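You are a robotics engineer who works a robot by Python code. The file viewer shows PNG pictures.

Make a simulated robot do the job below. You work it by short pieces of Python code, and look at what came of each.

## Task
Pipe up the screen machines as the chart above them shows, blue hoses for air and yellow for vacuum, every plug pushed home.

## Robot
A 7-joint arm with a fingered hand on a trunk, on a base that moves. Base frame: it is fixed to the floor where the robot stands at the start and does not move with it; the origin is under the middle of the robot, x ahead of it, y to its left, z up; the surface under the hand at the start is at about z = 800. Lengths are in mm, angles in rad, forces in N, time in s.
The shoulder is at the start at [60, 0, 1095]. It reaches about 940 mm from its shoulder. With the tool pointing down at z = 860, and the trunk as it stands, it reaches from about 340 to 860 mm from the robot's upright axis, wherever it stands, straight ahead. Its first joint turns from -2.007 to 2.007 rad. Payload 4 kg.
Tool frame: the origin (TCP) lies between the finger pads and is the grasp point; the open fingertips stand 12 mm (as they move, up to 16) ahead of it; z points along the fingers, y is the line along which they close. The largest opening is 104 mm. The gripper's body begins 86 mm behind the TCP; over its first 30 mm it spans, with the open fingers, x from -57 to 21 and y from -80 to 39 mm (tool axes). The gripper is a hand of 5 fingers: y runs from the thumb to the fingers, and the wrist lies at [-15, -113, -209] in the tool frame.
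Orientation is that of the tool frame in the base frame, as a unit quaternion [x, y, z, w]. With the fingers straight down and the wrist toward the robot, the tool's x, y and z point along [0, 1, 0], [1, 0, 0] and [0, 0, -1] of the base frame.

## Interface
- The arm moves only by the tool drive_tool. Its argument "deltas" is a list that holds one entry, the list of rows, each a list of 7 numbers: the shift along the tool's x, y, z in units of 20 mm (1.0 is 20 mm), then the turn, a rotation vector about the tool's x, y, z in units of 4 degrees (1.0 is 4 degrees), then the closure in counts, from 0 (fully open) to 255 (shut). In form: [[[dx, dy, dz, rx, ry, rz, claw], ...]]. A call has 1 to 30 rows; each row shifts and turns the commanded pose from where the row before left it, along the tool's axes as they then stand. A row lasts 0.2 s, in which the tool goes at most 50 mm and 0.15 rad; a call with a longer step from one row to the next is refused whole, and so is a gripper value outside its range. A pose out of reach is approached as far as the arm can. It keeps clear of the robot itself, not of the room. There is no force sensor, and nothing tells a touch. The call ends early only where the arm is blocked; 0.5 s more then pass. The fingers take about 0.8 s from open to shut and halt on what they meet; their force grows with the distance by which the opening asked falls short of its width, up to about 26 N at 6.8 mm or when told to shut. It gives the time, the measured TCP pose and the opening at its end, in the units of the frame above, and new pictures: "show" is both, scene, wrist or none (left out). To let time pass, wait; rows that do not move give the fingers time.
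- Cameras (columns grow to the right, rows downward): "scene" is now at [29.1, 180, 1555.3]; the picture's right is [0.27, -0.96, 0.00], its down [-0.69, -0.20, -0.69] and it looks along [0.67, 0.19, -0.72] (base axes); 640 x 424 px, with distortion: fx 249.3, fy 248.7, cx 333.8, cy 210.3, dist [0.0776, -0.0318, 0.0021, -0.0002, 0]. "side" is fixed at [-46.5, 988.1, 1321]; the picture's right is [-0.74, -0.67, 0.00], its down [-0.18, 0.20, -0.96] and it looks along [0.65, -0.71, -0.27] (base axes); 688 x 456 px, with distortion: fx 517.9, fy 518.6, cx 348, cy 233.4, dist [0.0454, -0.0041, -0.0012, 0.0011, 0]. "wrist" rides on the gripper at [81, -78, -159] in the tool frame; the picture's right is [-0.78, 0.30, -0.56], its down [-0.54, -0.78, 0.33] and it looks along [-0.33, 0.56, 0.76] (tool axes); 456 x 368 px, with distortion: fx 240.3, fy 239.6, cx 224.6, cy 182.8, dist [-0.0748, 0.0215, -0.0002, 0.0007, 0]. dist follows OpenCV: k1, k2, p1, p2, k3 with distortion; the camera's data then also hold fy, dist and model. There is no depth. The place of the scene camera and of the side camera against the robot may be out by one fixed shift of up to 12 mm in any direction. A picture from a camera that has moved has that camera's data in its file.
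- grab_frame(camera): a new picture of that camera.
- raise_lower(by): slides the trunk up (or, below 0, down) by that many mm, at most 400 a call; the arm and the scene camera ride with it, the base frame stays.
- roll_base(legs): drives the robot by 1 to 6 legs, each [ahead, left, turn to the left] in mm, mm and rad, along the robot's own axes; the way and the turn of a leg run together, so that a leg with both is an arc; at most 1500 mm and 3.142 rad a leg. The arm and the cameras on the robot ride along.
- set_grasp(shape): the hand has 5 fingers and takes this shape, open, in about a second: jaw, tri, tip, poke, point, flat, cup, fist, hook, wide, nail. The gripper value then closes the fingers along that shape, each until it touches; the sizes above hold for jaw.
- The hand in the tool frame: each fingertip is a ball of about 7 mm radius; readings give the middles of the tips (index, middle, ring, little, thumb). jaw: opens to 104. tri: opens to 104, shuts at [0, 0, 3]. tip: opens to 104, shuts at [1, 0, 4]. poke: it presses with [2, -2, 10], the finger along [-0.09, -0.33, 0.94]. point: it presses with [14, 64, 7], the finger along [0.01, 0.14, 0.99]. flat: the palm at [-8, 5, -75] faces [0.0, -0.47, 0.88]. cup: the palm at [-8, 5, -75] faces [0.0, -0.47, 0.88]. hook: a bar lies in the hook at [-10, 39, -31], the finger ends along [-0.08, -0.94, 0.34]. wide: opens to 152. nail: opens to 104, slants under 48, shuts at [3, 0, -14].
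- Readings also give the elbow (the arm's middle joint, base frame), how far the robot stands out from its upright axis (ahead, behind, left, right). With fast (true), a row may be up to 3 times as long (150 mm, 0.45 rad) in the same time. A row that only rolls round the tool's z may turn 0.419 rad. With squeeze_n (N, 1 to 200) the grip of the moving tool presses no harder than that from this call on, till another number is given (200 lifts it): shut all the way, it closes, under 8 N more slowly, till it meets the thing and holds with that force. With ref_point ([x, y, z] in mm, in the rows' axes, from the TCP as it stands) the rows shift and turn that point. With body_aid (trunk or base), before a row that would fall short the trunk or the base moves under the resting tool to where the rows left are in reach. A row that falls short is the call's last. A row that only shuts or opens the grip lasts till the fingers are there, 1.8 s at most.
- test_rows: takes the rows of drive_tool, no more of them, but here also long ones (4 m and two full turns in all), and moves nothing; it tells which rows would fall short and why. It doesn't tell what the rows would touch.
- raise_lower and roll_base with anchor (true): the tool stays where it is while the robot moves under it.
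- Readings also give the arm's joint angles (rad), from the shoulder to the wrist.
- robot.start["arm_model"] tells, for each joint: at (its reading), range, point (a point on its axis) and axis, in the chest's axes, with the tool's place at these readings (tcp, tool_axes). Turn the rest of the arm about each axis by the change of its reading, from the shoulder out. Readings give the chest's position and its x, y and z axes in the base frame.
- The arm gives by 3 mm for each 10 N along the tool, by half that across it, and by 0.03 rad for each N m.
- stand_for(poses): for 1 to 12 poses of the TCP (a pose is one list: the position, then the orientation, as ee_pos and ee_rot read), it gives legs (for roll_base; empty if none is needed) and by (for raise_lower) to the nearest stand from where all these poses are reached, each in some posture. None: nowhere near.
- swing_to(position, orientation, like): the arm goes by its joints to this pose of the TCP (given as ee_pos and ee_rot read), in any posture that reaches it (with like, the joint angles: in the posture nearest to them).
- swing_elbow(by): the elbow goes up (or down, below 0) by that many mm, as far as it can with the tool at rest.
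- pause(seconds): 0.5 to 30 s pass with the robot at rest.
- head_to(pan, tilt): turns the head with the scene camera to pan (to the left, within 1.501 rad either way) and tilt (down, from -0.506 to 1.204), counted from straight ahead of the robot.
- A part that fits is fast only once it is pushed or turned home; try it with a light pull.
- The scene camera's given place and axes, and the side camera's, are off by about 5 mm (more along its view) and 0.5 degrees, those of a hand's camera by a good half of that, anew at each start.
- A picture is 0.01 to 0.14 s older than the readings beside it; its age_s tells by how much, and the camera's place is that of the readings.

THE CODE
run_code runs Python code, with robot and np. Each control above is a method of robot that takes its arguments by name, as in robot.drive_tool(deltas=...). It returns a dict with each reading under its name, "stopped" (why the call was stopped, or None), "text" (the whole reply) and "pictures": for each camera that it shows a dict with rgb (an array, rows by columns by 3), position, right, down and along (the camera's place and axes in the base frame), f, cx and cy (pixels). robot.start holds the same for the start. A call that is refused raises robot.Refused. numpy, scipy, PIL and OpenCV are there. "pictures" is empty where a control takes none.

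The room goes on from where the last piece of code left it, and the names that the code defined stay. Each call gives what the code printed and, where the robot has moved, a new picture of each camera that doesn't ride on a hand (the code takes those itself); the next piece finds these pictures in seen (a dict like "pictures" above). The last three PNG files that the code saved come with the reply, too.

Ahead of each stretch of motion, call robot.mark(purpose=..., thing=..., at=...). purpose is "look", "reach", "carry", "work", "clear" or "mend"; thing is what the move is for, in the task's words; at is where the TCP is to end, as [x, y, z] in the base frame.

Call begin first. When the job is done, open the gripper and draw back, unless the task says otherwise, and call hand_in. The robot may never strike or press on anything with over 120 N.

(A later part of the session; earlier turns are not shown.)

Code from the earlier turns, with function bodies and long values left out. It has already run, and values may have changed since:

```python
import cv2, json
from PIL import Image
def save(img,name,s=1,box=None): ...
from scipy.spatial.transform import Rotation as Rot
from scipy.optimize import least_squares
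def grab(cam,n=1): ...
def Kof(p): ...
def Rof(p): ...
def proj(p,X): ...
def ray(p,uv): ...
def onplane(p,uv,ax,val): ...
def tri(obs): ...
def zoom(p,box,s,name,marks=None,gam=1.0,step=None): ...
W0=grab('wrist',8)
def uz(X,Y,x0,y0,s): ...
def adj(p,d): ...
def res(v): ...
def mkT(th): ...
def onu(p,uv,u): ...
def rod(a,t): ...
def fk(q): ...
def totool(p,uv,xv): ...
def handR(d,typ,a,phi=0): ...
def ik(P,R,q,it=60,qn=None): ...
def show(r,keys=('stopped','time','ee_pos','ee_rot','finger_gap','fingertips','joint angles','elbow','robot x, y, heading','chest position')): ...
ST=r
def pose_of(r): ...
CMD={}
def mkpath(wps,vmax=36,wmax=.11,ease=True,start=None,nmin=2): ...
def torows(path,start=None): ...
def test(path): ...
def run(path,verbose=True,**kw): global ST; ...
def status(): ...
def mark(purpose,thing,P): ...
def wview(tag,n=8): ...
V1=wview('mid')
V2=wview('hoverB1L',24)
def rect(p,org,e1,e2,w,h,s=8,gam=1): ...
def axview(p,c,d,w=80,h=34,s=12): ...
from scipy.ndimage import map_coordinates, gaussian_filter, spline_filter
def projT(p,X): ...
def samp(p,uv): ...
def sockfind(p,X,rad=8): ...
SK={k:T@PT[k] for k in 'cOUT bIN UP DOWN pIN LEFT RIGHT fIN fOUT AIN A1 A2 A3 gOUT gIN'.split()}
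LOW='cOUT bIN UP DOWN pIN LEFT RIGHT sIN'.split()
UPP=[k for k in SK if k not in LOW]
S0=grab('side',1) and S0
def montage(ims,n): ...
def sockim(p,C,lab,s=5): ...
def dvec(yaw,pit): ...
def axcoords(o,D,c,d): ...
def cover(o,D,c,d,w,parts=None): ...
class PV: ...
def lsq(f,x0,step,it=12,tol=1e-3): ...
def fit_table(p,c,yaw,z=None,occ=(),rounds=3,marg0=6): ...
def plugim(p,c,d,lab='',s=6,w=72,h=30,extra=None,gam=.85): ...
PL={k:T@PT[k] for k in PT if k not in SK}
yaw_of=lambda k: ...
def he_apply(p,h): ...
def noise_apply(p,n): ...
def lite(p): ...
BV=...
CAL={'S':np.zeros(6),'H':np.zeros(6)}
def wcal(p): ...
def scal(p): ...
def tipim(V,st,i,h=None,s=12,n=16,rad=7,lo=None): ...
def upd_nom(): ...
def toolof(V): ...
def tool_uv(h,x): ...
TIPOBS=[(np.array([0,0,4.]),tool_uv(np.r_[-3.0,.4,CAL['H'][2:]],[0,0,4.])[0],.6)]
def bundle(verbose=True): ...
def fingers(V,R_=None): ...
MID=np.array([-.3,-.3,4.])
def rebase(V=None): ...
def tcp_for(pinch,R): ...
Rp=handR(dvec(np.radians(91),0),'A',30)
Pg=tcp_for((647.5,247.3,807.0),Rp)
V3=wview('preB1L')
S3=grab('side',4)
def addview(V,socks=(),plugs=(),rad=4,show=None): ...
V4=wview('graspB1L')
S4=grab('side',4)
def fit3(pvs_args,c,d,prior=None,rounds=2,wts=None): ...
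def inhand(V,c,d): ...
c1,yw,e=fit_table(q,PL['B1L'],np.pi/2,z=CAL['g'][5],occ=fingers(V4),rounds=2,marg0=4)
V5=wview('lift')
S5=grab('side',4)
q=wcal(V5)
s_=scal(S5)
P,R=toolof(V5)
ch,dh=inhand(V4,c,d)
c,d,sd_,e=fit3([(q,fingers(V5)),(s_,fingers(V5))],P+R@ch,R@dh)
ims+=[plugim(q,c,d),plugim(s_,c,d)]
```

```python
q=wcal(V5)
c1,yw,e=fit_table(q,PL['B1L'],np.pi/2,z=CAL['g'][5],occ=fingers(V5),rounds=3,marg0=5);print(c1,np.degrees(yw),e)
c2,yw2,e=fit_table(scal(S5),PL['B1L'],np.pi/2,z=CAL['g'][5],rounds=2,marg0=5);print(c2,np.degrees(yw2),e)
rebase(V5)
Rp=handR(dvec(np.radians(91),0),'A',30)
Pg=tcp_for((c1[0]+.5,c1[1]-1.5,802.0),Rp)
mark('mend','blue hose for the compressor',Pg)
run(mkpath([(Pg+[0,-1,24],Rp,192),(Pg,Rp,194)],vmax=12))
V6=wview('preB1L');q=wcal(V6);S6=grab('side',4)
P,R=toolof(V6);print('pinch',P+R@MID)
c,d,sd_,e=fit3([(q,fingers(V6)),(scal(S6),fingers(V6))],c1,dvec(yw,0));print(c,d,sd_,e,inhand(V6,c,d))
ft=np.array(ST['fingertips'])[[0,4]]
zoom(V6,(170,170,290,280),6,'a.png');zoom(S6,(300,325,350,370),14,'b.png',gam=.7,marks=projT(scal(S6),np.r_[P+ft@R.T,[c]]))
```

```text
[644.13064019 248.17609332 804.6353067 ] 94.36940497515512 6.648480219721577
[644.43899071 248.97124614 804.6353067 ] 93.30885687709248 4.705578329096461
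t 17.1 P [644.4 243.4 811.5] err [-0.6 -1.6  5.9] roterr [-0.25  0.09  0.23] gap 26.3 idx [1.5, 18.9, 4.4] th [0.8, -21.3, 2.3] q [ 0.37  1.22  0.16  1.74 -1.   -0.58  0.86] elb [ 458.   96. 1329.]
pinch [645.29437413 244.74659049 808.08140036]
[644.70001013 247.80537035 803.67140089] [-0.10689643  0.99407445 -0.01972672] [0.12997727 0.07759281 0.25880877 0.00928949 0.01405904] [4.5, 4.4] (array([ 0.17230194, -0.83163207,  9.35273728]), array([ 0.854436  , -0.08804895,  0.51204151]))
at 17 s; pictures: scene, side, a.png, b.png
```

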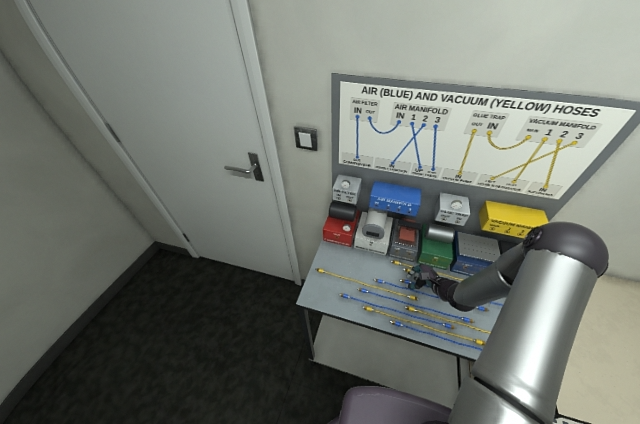

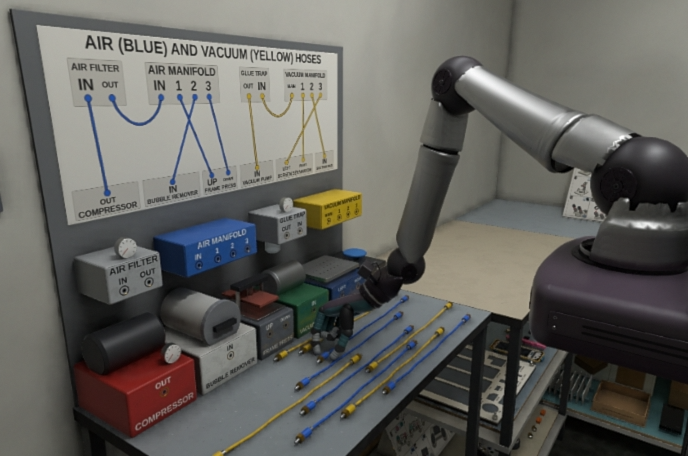

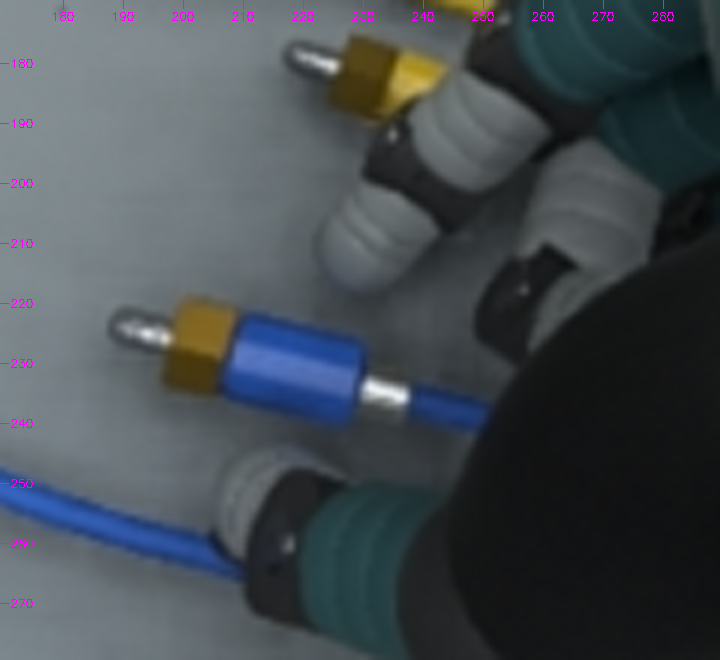

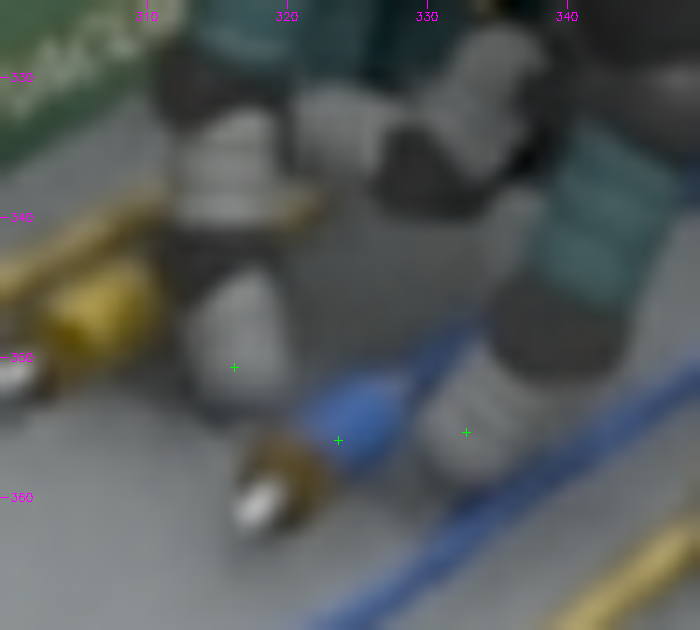

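```python
def bacam(n): return he_apply(noise_apply(BV[n]['p'],BV[n]['nz']),CAL['H'])
cams={'V1':dict(bacam('V1'),rgbf=V1['rgbf']),'V2':dict(bacam('V2'),rgbf=V2['rgbf']),'V3':dict(bacam('preB1L_4'),rgbf=V3['rgbf']),'S':dict(scal(S0)),'W0':dict(bacam('W0'),rgbf=W0['rgbf'])}
def rectf(p,org,e1,e2,w,h,s):
    a=(np.arange(int(w*s))+.5)/s-w/2;b=(np.arange(int(h*s))+.5)/s-h/2
    A,B=np.meshgrid(a,b);X=np.array(org)+A[...,None]*np.array(e1)+B[...,None]*np.array(e2)
    uv=projT(p,X.reshape(-1,3)).reshape(len(b),len(a),2).astype(np.float32)
    return cv2.remap(p['rgbf'],uv[...,0],uv[...,1],cv2.INTER_CUBIC)
def hp(im,s): 
    g=im.mean(2);return gaussian_filter(g,1.2*s)-gaussian_filter(g,4*s)
for a,b in [('V1','V2'),('V1','V3'),('V2','V3'),('S','V2'),('S','V3')]:
    zs=np.arange(790,810,.5);cc=[]
    for z in zs:
        A=hp(rectf(cams[a],(675,440,z),(0,-1,0),(-1,0,0),130,85,1.5),1.5)[8:-8,8:-8];B=hp(rectf(cams[b],(675,440,z),(0,-1,0),(-1,0,0),130,85,1.5),1.5)[8:-8,8:-8]
        cc.append(np.corrcoef(A.ravel(),B.ravel())[0,1])
    print(a,b,zs[np.argmax(cc)],round(max(cc),2))
im=[np.clip(128+12*hp(rectf(cams[a],(675,440,799),(0,-1,0),(-1,0,0),130,85,3),3),0,255).astype(np.uint8) for a in('V1','V2','V3','S')]
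Image.fromarray(montage(im,2)).save('a.png')
im=rect(cams['V3'],(SK['UP'][0],300,825),(0,-1,0),(0,0,-1),130,70,7).copy()
for z in range(795,856,5):
    Y=int((825+35-z)*7);cv2.line(im,(0,Y),(14,Y),(255,0,255),1);cv2.putText(im,str(z),(16,Y+4),0,.4,(255,0,255),1)
Image.fromarray(im).save('b.png')
print(ST['fingertips'],V3['st']['fingertips'],V4['st']['fingertips'])
```

```text
V1 V2 797.5 0.74
V1 V3 798.0 0.06
V2 V3 800.0 0.08
S V2 798.0 0.68
S V3 798.5 0.1
[[1.5, 18.9, 4.4], [-8.0, -3.7, -47.1], [-25.4, -6.7, -55.4], [-35.8, -7.4, -61.7], [0.8, -21.3, 2.3]] [[0.4, 17.8, 3.7], [-9.0, -4.3, -46.3], [-25.3, -6.8, -55.0], [-36.9, -8.3, -61.9], [-1.2, -20.3, 3.3]] [[1.0, 8.5, 4.8], [-9.0, -4.3, -46.3], [-25.3, -6.8, -55.0], [-36.9, -8.3, -61.9], [0.9, -13.6, 2.3]]
at 17 s; pictures: a.png, b.png
```

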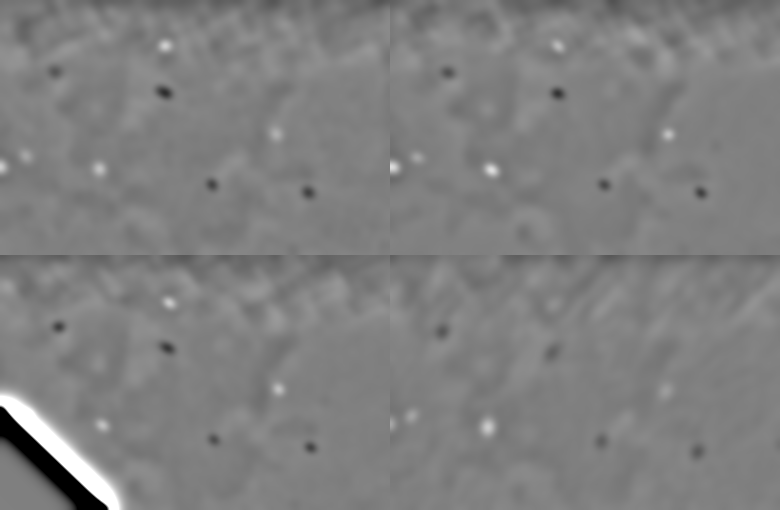

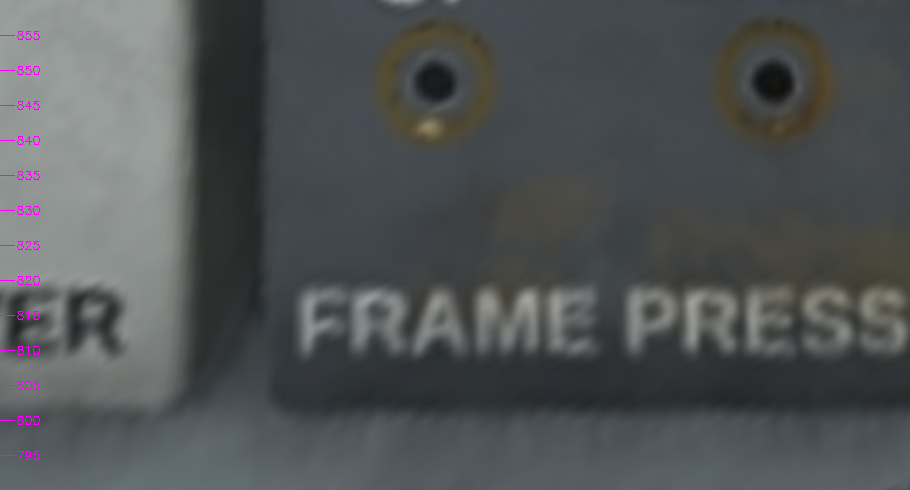

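```python
run([(CMD['P']+[0.3,2,1.5],CMD['R'],210),(CMD['P']+[0.3,2,1.5],CMD['R'],218),(CMD['P']+[0.3,2,1.5],CMD['R'],218)])
V7=wview('preB1L');q=wcal(V7);S7=grab('side',8)
P,R=toolof(V7);print('pinch',P+R@MID)
c,d,sd_,e=fit3([(q,fingers(V7)),(scal(S7),fingers(V7))],c1,dvec(yw,0));print(c,d,sd_,e,inhand(V7,c,d))
ft=np.array(ST['fingertips'])[[0,4]]
zoom(V7,(170,170,290,280),6,'a.png');zoom(S7,(300,325,350,370),14,'b.png',gam=.7,marks=projT(scal(S7),np.r_[P+ft@R.T,[c]]))
```

```text
t 18.5 P [646.2 246.2 809.3] err [ 0.9 -0.8  2.2] roterr [-0.26 -0.18 -0.01] gap 17.4 idx [2.4, 8.5, 1.9] th [2.8, -12.5, 1.1] q [ 0.36  1.22  0.16  1.74 -0.98 -0.59  0.84] elb [ 459.   98. 1325.]
pinch [644.35569594 247.79846805 807.53988132]
[643.44051231 251.10474995 803.65481871] [-0.0647147   0.99757009  0.02580559] [0.24212518 0.15277383 0.48490772 0.0139401  0.02366658] [4.2, 4.5] (array([ 0.62837438, -1.15447807,  9.02700316]), array([ 0.87694044, -0.04315518,  0.47865759]))
at 19 s; pictures: scene, side, a.png, b.png
```

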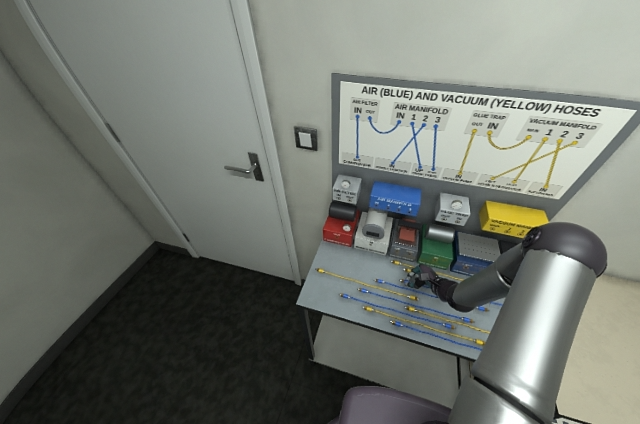

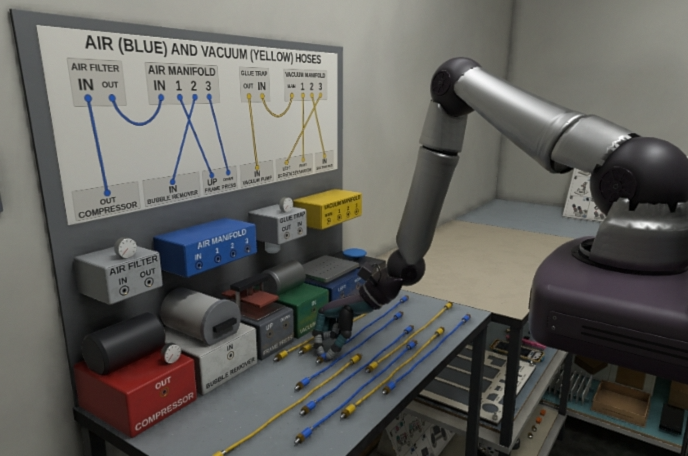

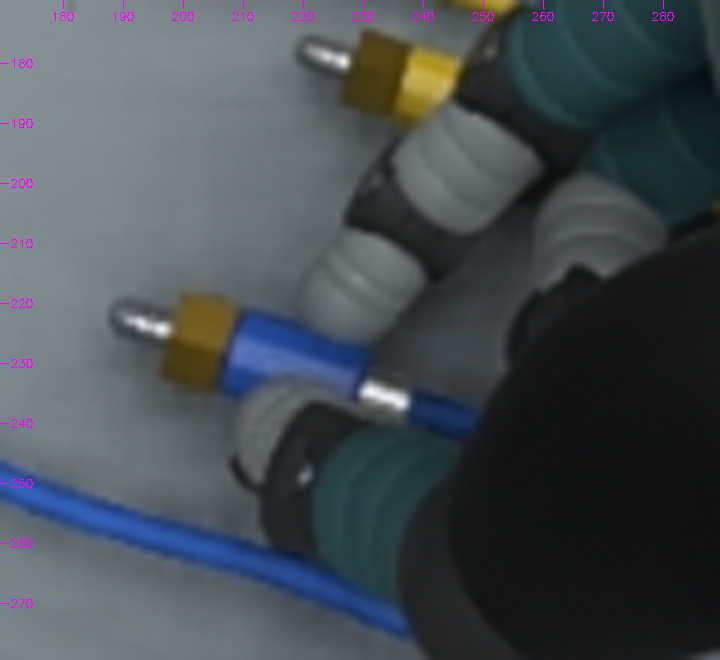

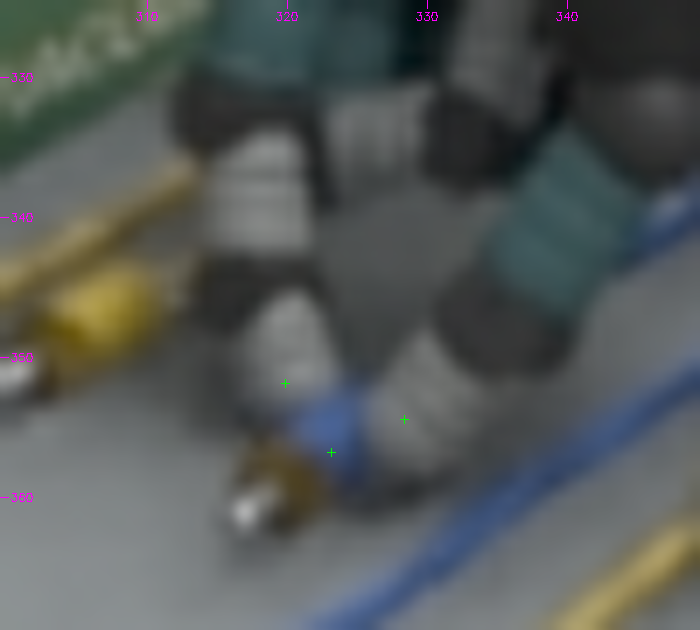

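```python
print(ST['fingertips'])
Rn=handR(dvec(np.radians(92),0),'A',14)
mark('mend','blue hose for the compressor',(644,248,830))
run(mkpath([(CMD['P']+[0,0,8],CMD['R'],190),((645,247,835),Rn,150)],vmax=15))
r=robot.set_grasp(shape='nail');ST=r;CMD['g']=0;status()
run([(CMD['P'],CMD['R'],197)]);print(ST['fingertips'])
V8=wview('nail');S8=grab('side',8);P,R=toolof(V8);ft=np.array(ST['fingertips'])[[0,4]]
zoom(V8,(170,160,300,290),6,'a.png',gam=.8,marks=projT(wcal(V8),P+ft@R.T));zoom(S8,(295,295,365,365),12,'b.png',gam=.7,marks=projT(scal(S8),P+ft@R.T))
```

```text
[[2.4, 8.5, 1.9], [-8.1, -3.1, -58.4], [-24.8, -6.1, -64.4], [-36.0, -7.3, -70.4], [2.8, -12.5, 1.1]]
t 20.3 P [644.9 248.1 835.1] err [-0.1  1.1  0.1] roterr [-0.32 -0.13 -0.14] gap 42.4 idx [-0.5, 27.5, 3.3] th [-0.2, -28.1, 2.4] q [ 0.08  1.06 -0.01  1.86 -0.59 -0.49  0.59] elb [ 454.  190. 1378.]
t 21.2 P [645.1 248.1 835. ] err [0.1 1.1 0. ] roterr [-0.32 -0.13 -0.14] gap 97.4 idx [-0.7, 57.8, 2.0] th [0.9, -59.1, 2.3] q [ 0.08  1.06 -0.01  1.86 -0.58 -0.49  0.59] elb [ 454.  190. 1378.]
t 23.5 P [645.1 248.1 835. ] err [0.1 1.1 0. ] roterr [-0.32 -0.13 -0.14] gap 23.8 idx [1.8, 18.4, -14.1] th [2.7, -20.1, -15.1] q [ 0.08  1.06 -0.01  1.86 -0.58 -0.49  0.59] elb [ 454.  190. 1378.]
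[[1.8, 18.4, -14.1], [-8.8, -3.1, -46.5], [-25.2, -6.9, -55.2], [-36.3, -8.1, -60.3], [2.7, -20.1, -15.1]]
at 24 s; pictures: scene, side, a.png, b.png
```

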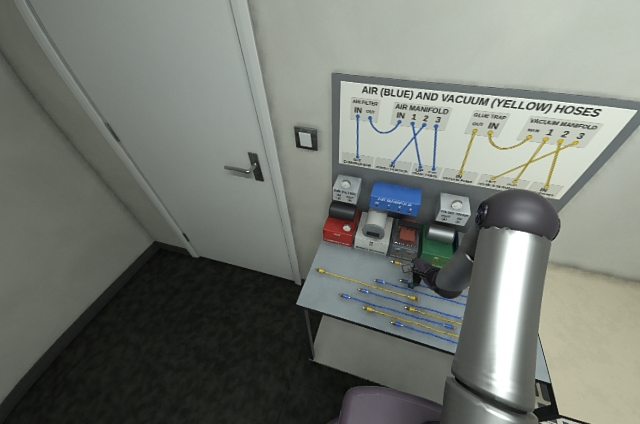

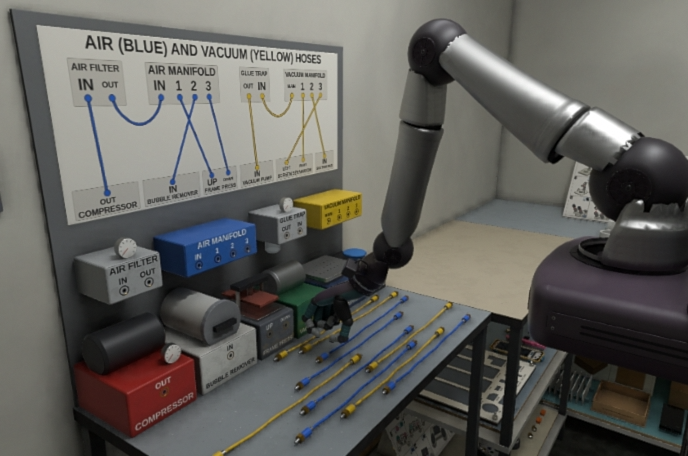

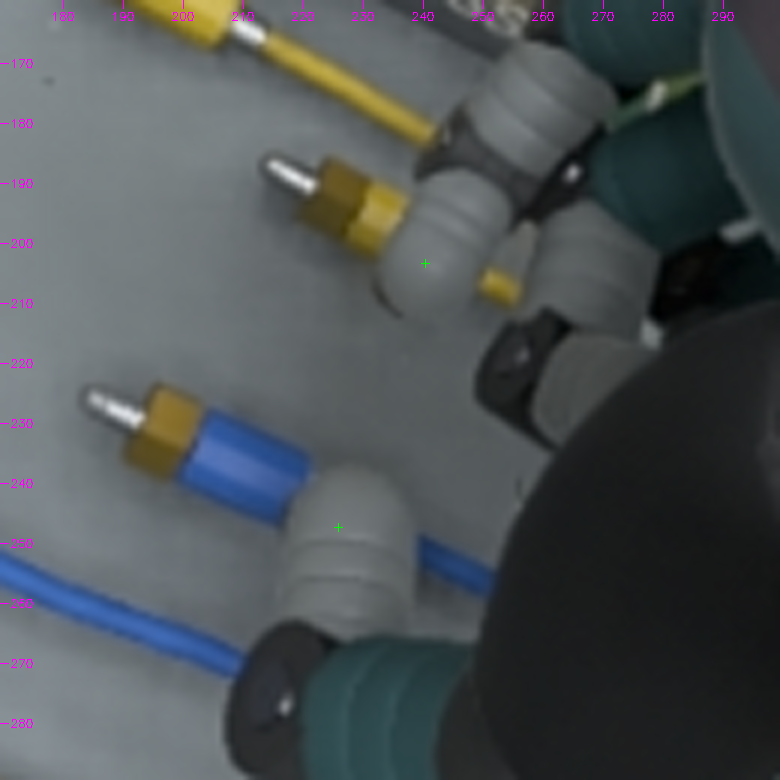

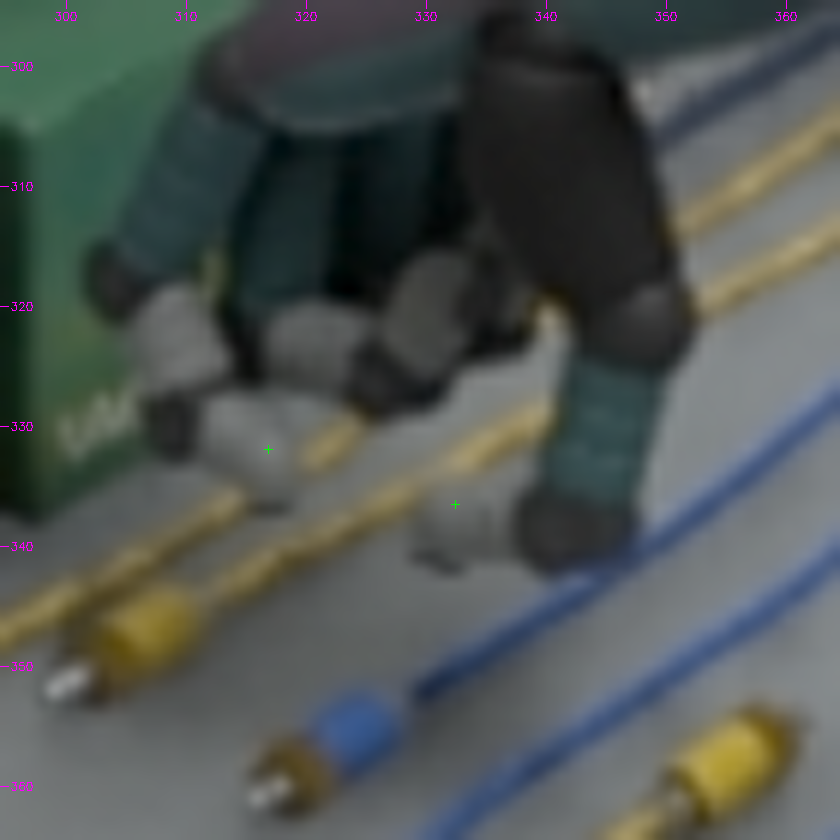

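```python
_src='''
def bundle(verbose=True,nfev=12):
    vs=[n for n in BV if BV[n]['kind']=='W']
    pts=sorted({k for n in BV for k in BV[n]['obs']});allp={**PL,**SK};pi={k:i for i,k in enumerate(pts)}
    nv=len(vs);off=12+6*nv+6
    def unpack(x): return x[:6],x[6:12],x[12:12+6*nv].reshape(-1,6),x[12+6*nv:off],x[off:].reshape(-1,3)
    memo={}
    def cam(n,s,h,nz):
        key=(n,)+(tuple(s) if BV[n]['kind']=='S' else tuple(h)+tuple(nz[vs.index(n)]))
        if key not in memo: memo[key]=adj(BV[n]['p'],s) if BV[n]['kind']=='S' else he_apply(noise_apply(BV[n]['p'],nz[vs.index(n)]),h)
        return memo[key]
    def f(x,det=False):
        s,h,nz,g,X=unpack(x);r=[];D={}
        for n in BV:
            ks=list(BV[n]['obs']);e=projT(cam(n,s,h,nz),X[[pi[k] for k in ks]])-np.array([BV[n]['obs'][k][0] for k in ks])
            if det: D[n]=dict(zip(ks,np.round(e,2).tolist()))
            r.append((e/np.array([BV[n]['obs'][k][1] for k in ks])[:,None]).ravel())
        r+=[s[:3]/7,s[3:]/.008,h[:3]/2.5,h[3:]/.004]
        for xx,uv,sg in TIPOBS: r.append((tool_uv(h,xx)[0]-uv)/sg)
        for i,n in enumerate(vs): r.append(nz[i]/(np.array([3,3,1,.002,.002,.004]) if BV[n].get('odo') else np.array([.6,.6,.6,.002,.002,.002])))
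        ul,zl,uu,zu,sl,zp=g
        r.append([(zp-806.5)/.8])
        for k in pts:
            x_=X[pi[k]]
            if k in LOW: r.append([(x_[0]-ul-sl*(x_[1]-220)/1000)/.15,(x_[2]-zl)/.15])
            elif k in UPP: r.append([(x_[0]-uu-sl*(x_[1]-220)/1000)/.15,(x_[2]-zu)/.15])
            else: r.append([(x_[2]-zp)/.3])
        return D if det else np.concatenate([np.ravel(a) for a in r])
    x0=np.r_[CAL['S'],CAL['H'],np.concatenate([BV[n].get('nz',np.zeros(6)) for n in vs]),CAL['g'],np.array([allp[k] for k in pts]).ravel()]
    so=least_squares(f,x0,loss='soft_l1',f_scale=2,x_scale='jac',max_nfev=nfev)
    s,h,nz,g,X=unpack(so.x);CAL.update(S=s,H=h,g=g)
    for i,n in enumerate(vs): BV[n]['nz']=nz[i]
    for k in pts: (SK if k in SK else PL)[k]=X[pi[k]].copy()
    sd_=np.sqrt(np.diag(np.linalg.inv(so.jac.T@so.jac)))
    if verbose:
        print('rms',np.sqrt(np.mean(so.fun**2)).round(2),'S',np.round(s,4),'H',np.round(h,4),'+-',np.round(sd_[6:9],2),'g',np.round(g,2))
        for n in vs[-2:]: print(n,np.round(BV[n]['nz'],4))
        D=f(so.x,True);print({n:{k:v for k,v in D[n].items() if max(map(abs,v))>.55} for n in D if any(max(map(abs,v))>.55 for v in D[n].values())})
'''
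exec(_src)
upd_nom();bundle()
def fingers(V):
    P,R=toolof(V);ft=np.array(V['st']['fingertips']);i,t=ft[0],ft[4]
    w=lambda x:P+R@np.array(x)
    if V['st']['shape']=='nail':
        return [(w(t),w(t+[2,-24,-6]),8.5),(w(t+[2,-24,-6]),w([6,-45,-55]),11.),(w(i),w(i+[2,17,-6]),7.8)]
    thb=np.array([8,-24.,-98]);ip=t+(thb-t)*.22+[0,-2,0]
    return [(w(t),w(ip),9.),(w(ip),w(t+(thb-t)*.55+[0,-2,0]),11.),(w(i),w(i+[1,6,-13]),8.)]
q=wcal(V8)
c1,yw,e=fit_table(q,(644,249,806),np.pi/2,z=CAL['g'][5],occ=fingers(V8),rounds=2,marg0=5);print(c1,np.degrees(yw),e)
MID=np.array([2.3,-.8,-14.6])
rebase(V8)
Rn=handR(dvec(yw,0),'A',14)
Pg=tcp_for((c1[0],c1[1]-1,807.5),Rn)
run(mkpath([(Pg,Rn,199)],vmax=12))
V9=wview('nailpre');S9=grab('side',8);P,R=toolof(V9);ft=np.array(ST['fingertips'])[[0,4]];print('tips',P+ft@R.T)
zoom(V9,(170,160,300,290),6,'a.png',gam=.8,marks=projT(wcal(V9),P+ft@R.T));zoom(S9,(295,305,365,375),12,'b.png',gam=.7,marks=projT(scal(S9),P+ft@R.T))
```

```text
rms 0.39 S [-6.3839  1.5349 10.4834  0.0002  0.0083 -0.0016] H [-2.9653 -0.2565 -0.5439  0.0034 -0.0028  0.0026] +- [0.63 0.65 1.19] g [ 738.99  849.83  799.19 1015.26   -1.    806.28]
V2 [-0.7779  0.1386 -0.1591 -0.0007  0.0011  0.001 ]
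preB1L_4 [ 0.3723 -0.196   0.465   0.0002 -0.0005  0.0003]
{}
[643.60792961 250.65217915 806.28335979] 91.50953142663066 4.316630312106417
t 25.3 P [645.5 250.2 792.9] err [ 1.1 -0.8  0.1] roterr [-0.4  -0.06  0.52] gap 23.2 idx [1.8, 18.4, -14.1] th [2.3, -20.2, -15.7] q [ 0.06  1.18 -0.03  1.79 -0.54 -0.55  0.56] elb [ 472.  196. 1338.]
tips [[662.78781615 248.70494633 807.74555262]
 [624.20351761 247.58899446 809.41185313]]
at 25 s; pictures: scene, side, a.png, b.png
```

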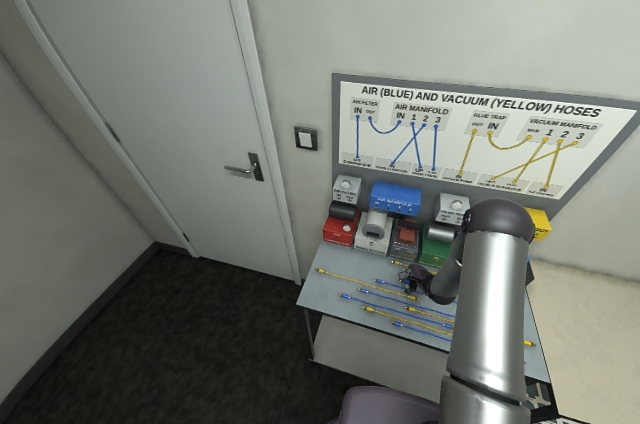

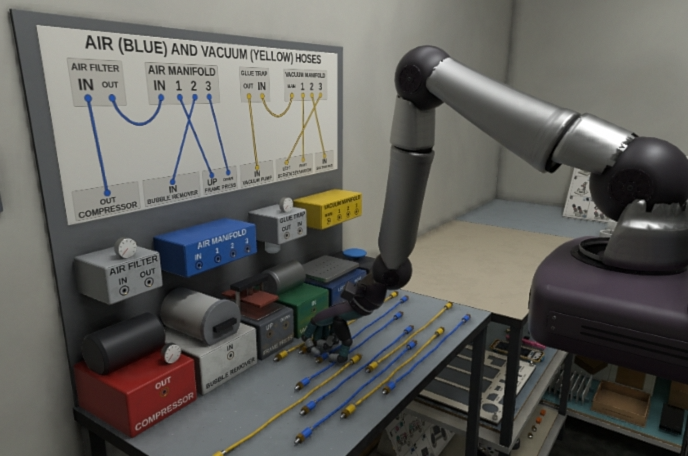

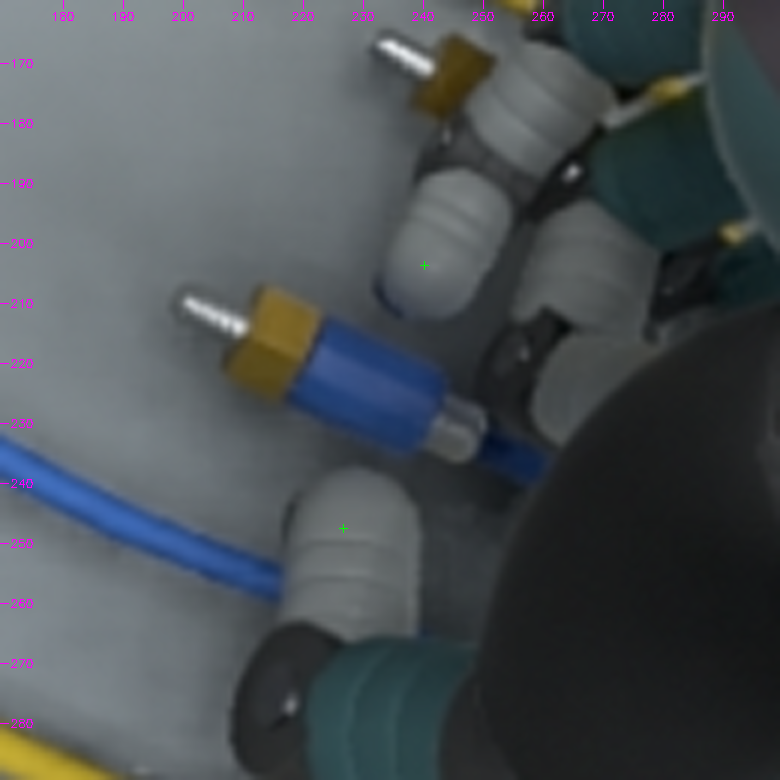

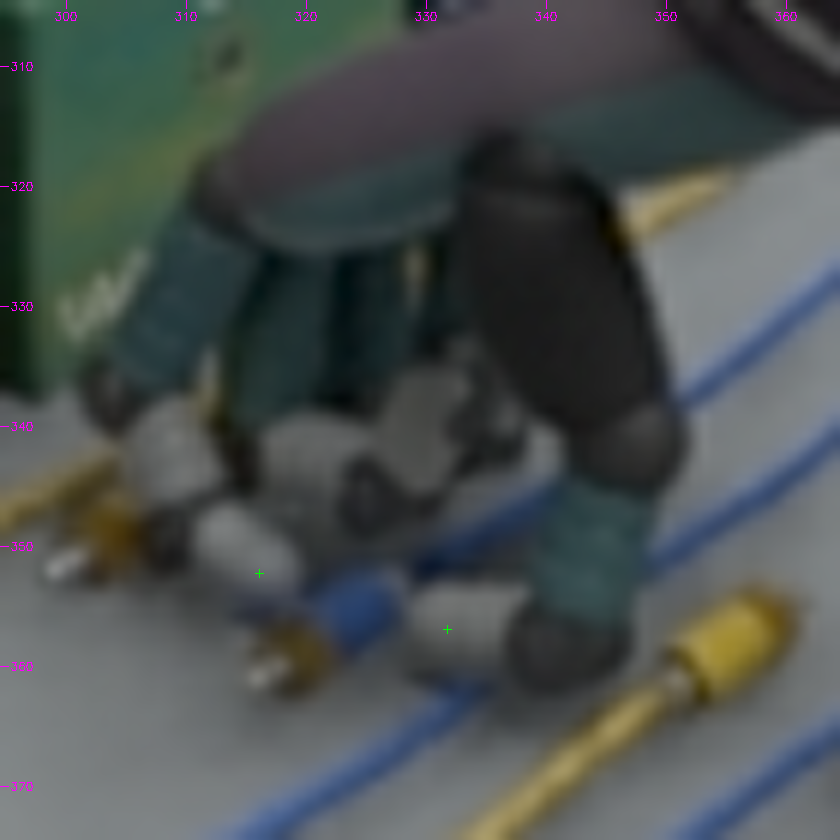

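```python
Pg=CMD['P']+[0,0,-1.0]
run([(Pg,CMD['R'],199),(Pg,CMD['R'],255)],squeeze_n=5)
def look2(tag,c0,d0,box=(170,160,300,290),n=8,out='a.png'):
    V=wview(tag,n);S=grab('side',4);q=wcal(V);s_=scal(S);P,R=toolof(V);ft=np.array(ST['fingertips'])[[0,4]]
    c,d,sd_,e=fit3([(q,fingers(V)),(s_,fingers(V))],c0,d0);ch,dh=inhand(V,c,d)
    print('c',np.round(c,1),'d',np.round(d,3),'sd',np.round(sd_,2),e,'inhand',np.round(ch,1),np.round(dh,3),'tips',np.round(P+ft@R.T,1).tolist())
    uv=projT(s_,c)[0].astype(int);x0,y0=max(uv[0]-30,0),max(uv[1]-35,0)
    a=cv2.resize(V['rgb'][box[1]:box[3],box[0]:box[2]],(480,480),interpolation=cv2.INTER_CUBIC)
    b=cv2.resize((255*(S['rgbf'][y0:y0+60,x0:x0+60]/255)**.75).astype(np.uint8),(480,480),interpolation=cv2.INTER_CUBIC)
    o=np.hstack([plugim(q,c,d,s=6,w=80,h=28),plugim(s_,c,d,s=6,w=80,h=28)])
    Image.fromarray(np.vstack([np.hstack([a,b]),o])).save(out)
    return V,S,c,d
V10,S10,c,d=look2('nailshut',c1,dvec(yw,0))
```

```text
t 27.6 P [645.2 250.3 792.8] err [ 0.8 -0.7  1. ] roterr [-0.4  -0.04  0.36] gap 4.4 idx [4.8, 6.0, -12.6] th [2.4, -15.9, -14.3] q [ 0.05  1.18 -0.04  1.79 -0.54 -0.55  0.56] elb [ 474.  199. 1339.]
c [640.9 249.7 801.8] d [-0.075  0.992 -0.103] sd [0.3  0.13 0.59 0.01 0.01] [4.4, 5.2] inhand [ 1.9 -3.4 -8. ] [ 0.941 -0.043  0.335] tips [[650.2, 251.7, 806.9], [628.4, 248.3, 808.0]]
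at 28 s; pictures: scene, side, a.png
```

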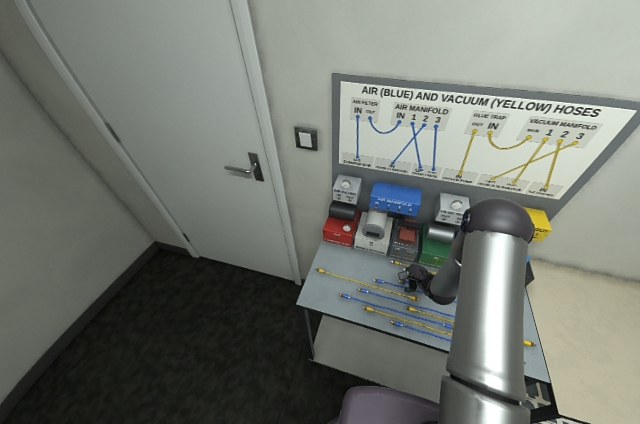

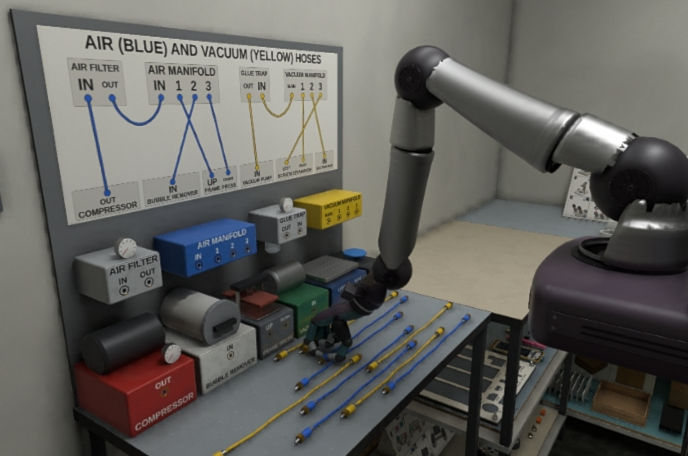

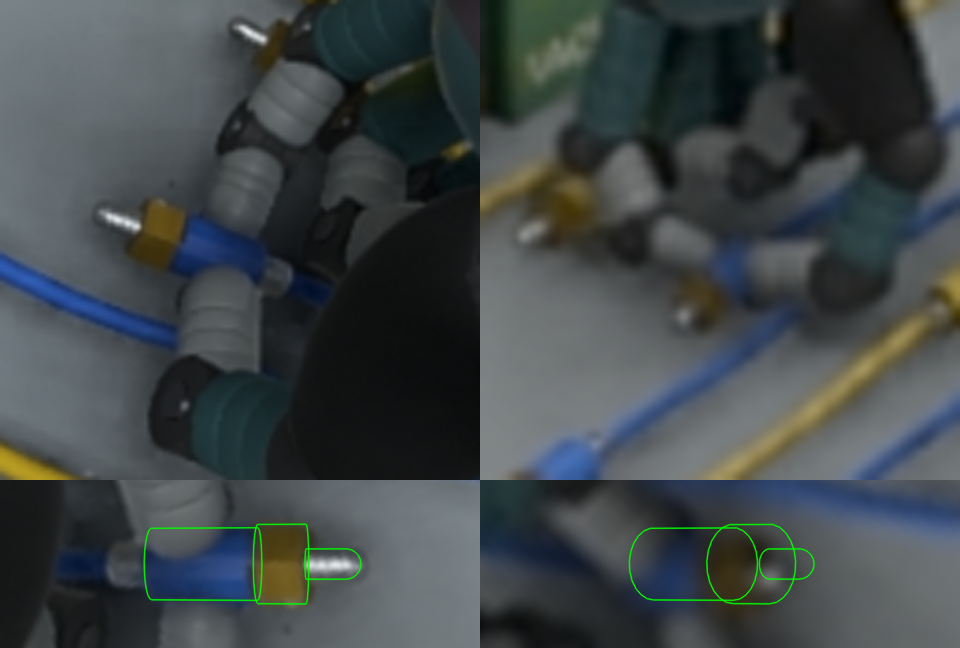

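```python
mark('carry','blue hose to compressor OUT',SK['cOUT']-[20,0,0])
P_=CMD['P'].copy()
run([(P_+[0,0,z],CMD['R'],255) for z in (5,13,21,29,37)])
V11,S11,c,d=look2('naillift',c1+[-3,0,35],dvec(yw,0))
```

```text
t 29.1 P [645.1 250.6 828.4] err [ 0.8 -0.4 -0.4] roterr [0.18 0.   0.45] gap 3.6 idx [4.2, 6.6, -12.0] th [3.2, -15.4, -14.3] q [ 0.08  1.08 -0.01  1.85 -0.58 -0.5   0.59] elb [ 460.  188. 1372.]
c [641.1 250.8 835.5] d [-0.019  0.997 -0.077] sd [0.28 0.12 0.54 0.01 0.01] [3.9, 6.7] inhand [ 1.9 -3.7 -7.6] [0.948 0.014 0.318] tips [[651.4, 252.3, 840.3], [629.5, 250.0, 842.3]]
at 29 s; pictures: scene, side, a.png
```

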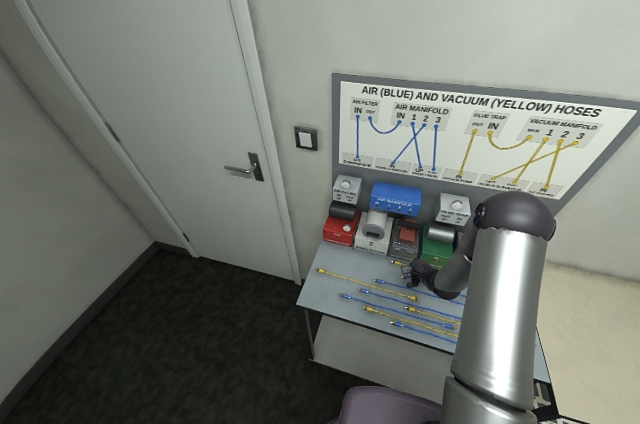

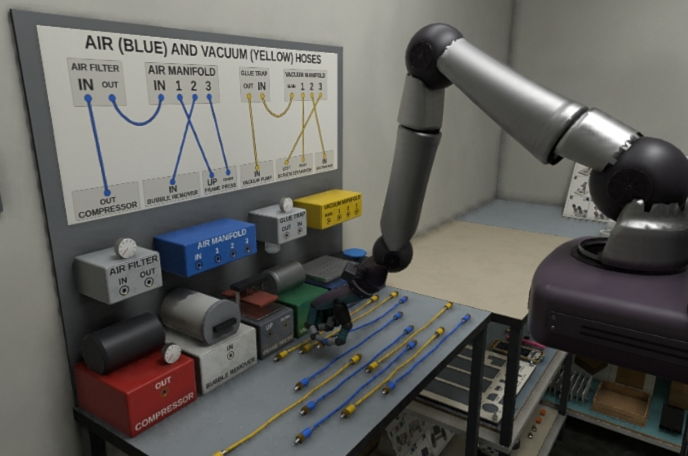

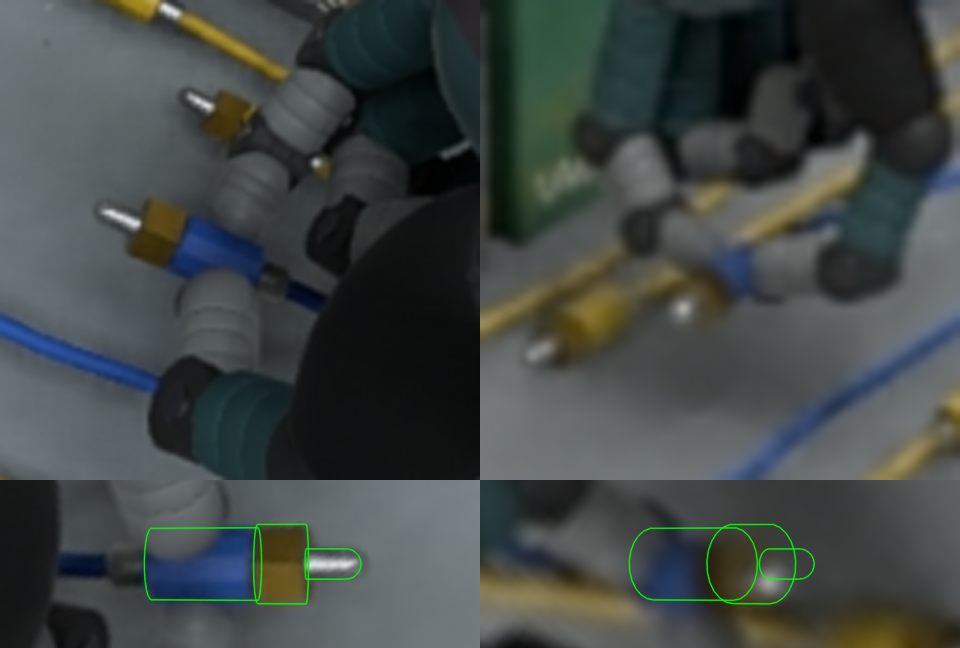

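```python
P_=CMD['P'].copy()
run(mkpath([(P_+[0,25,12],CMD['R'],255)],vmax=12),squeeze_n=14)
V12,S12,c,d=look2('firm',c+[0,25,12],d)
```

```text
t 30.4 P [643.7 275.3 839.7] err [-0.6 -0.7 -1.1] roterr [0.27 0.09 0.39] gap 1.8 idx [5.4, 6.2, -12.6] th [2.1, -14.1, -13.8] q [ 0.02  1.04 -0.01  1.87 -0.51 -0.48  0.58] elb [ 452.  211. 1380.]
c [641.5 274.1 845.9] d [-0.109  0.994 -0.023] sd [0.29 0.14 0.58 0.01 0.01] [3.8, 7.5] inhand [ 1.6 -1.9 -5.4] [ 0.961 -0.078  0.264] tips [[649.5, 276.3, 853.9], [629.3, 272.2, 854.2]]
at 30 s; pictures: scene, side, a.png
```

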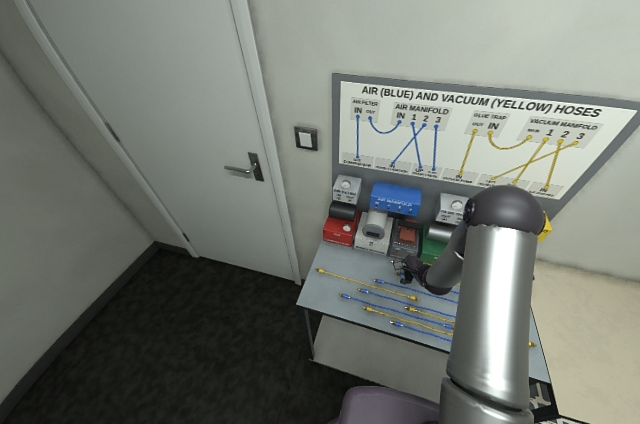

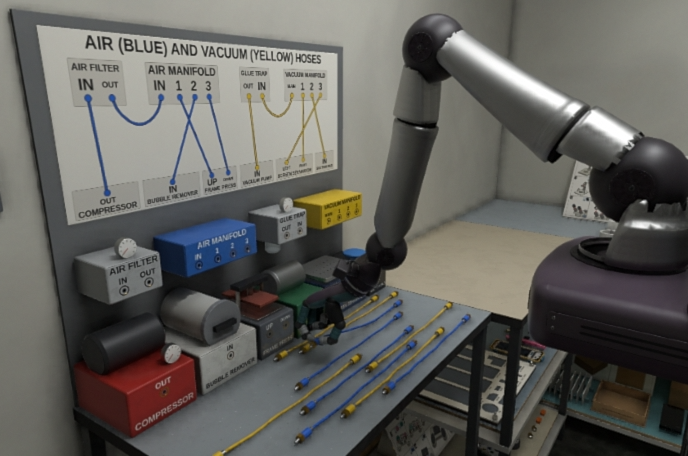

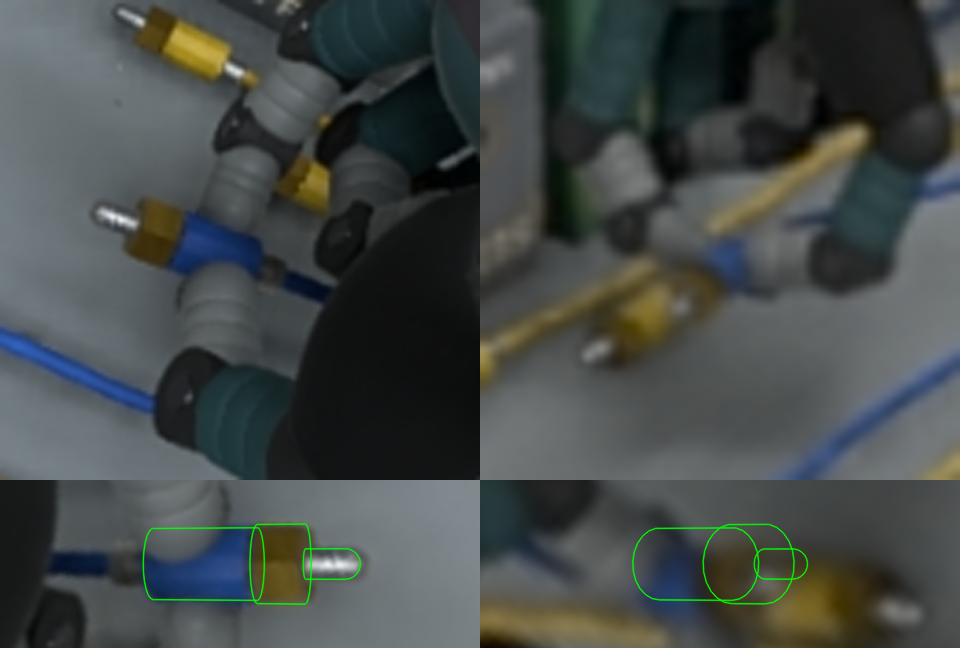

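```python
def mkparts(p):
    bl,br,hl,hr,nl,nr,fl,fr=p
    return [('hose',-26,-bl-fl,2.5),('fer',-bl-fl,-bl,fr),('body',-bl,bl,br),('hex',bl,bl+hl,hr),('nose',bl+hl,bl+hl+nl,nr)]
out=[]
for V,c0,yw0 in [(V9,c1,np.pi/2),(V6,c1,np.pi/2),(V3,PL['B1L'],np.pi/2),(V2,PL['Y3R'],-np.pi/2),(V3,PL['Y1L'],np.pi/2),(V3,PL['B2L'],np.pi/2),(V9,PL['B2L'],np.pi/2),(V5,c1,np.pi/2)]:
    q=wcal(V);z=CAL['g'][5]
    c_,y_,e=fit_table(q,c0,yw0,z=z,occ=fingers(V),rounds=2,marg0=5)
    pv=PV(q,c_,dvec(y_,0),fingers(V))
    def f(x):
        pv.parts=mkparts(x[3:11]);pv.w=x[11]*pv.mm;return pv.res(np.r_[x[:2],z],dvec(x[2],0))
    x,r,H=lsq(f,np.r_[c_[:2],y_,9,6.05,8,6.6,9,2.5,6.5,3,.65],[.1,.1,.005]+[.1]*8+[.03],it=20)
    print(np.round(x[3:],2),round(np.sqrt(np.mean(r**2)),2),round(e,2));out.append(x[3:])
print(np.median(out,0))
zoom(V12,(190,195,270,260),12,'a.png',gam=.7)
```

```text
[ 8.76  5.92  6.69  6.17  7.87 -0.43  8.03  3.5   1.3 ] 2.24 3.77
[ 8.87  5.6   7.8   5.88  3.67 -0.94 17.64  0.7   1.34] 2.69 4.48
[ 8.86  6.    7.8   6.3  10.27  2.59  6.5   2.78  1.1 ] 3.14 4.43
[ 8.47  5.48  8.81  5.94  5.42 -0.93  7.43 -0.38  1.4 ] 4.07 6.16
[ 7.97  5.87  7.91  6.49 10.33  4.32  8.57  0.29  1.23] 3.39 5.99
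[9.54 6.15 7.78 6.28 9.78 2.75 5.56 7.2  1.24] 3.77 8.43
[9.24 5.93 7.89 6.21 9.64 3.35 6.68 6.62 1.3 ] 4.0 6.88
[ 9.12  5.28  7.49  6.27  4.92 -0.81  7.87  2.69  1.23] 6.02 6.67
[8.86620078 5.89231467 7.80214952 6.24179998 8.7517924  1.07763283 7.65085787 2.73475537 1.2697192 ]
at 30 s; pictures: a.png
```

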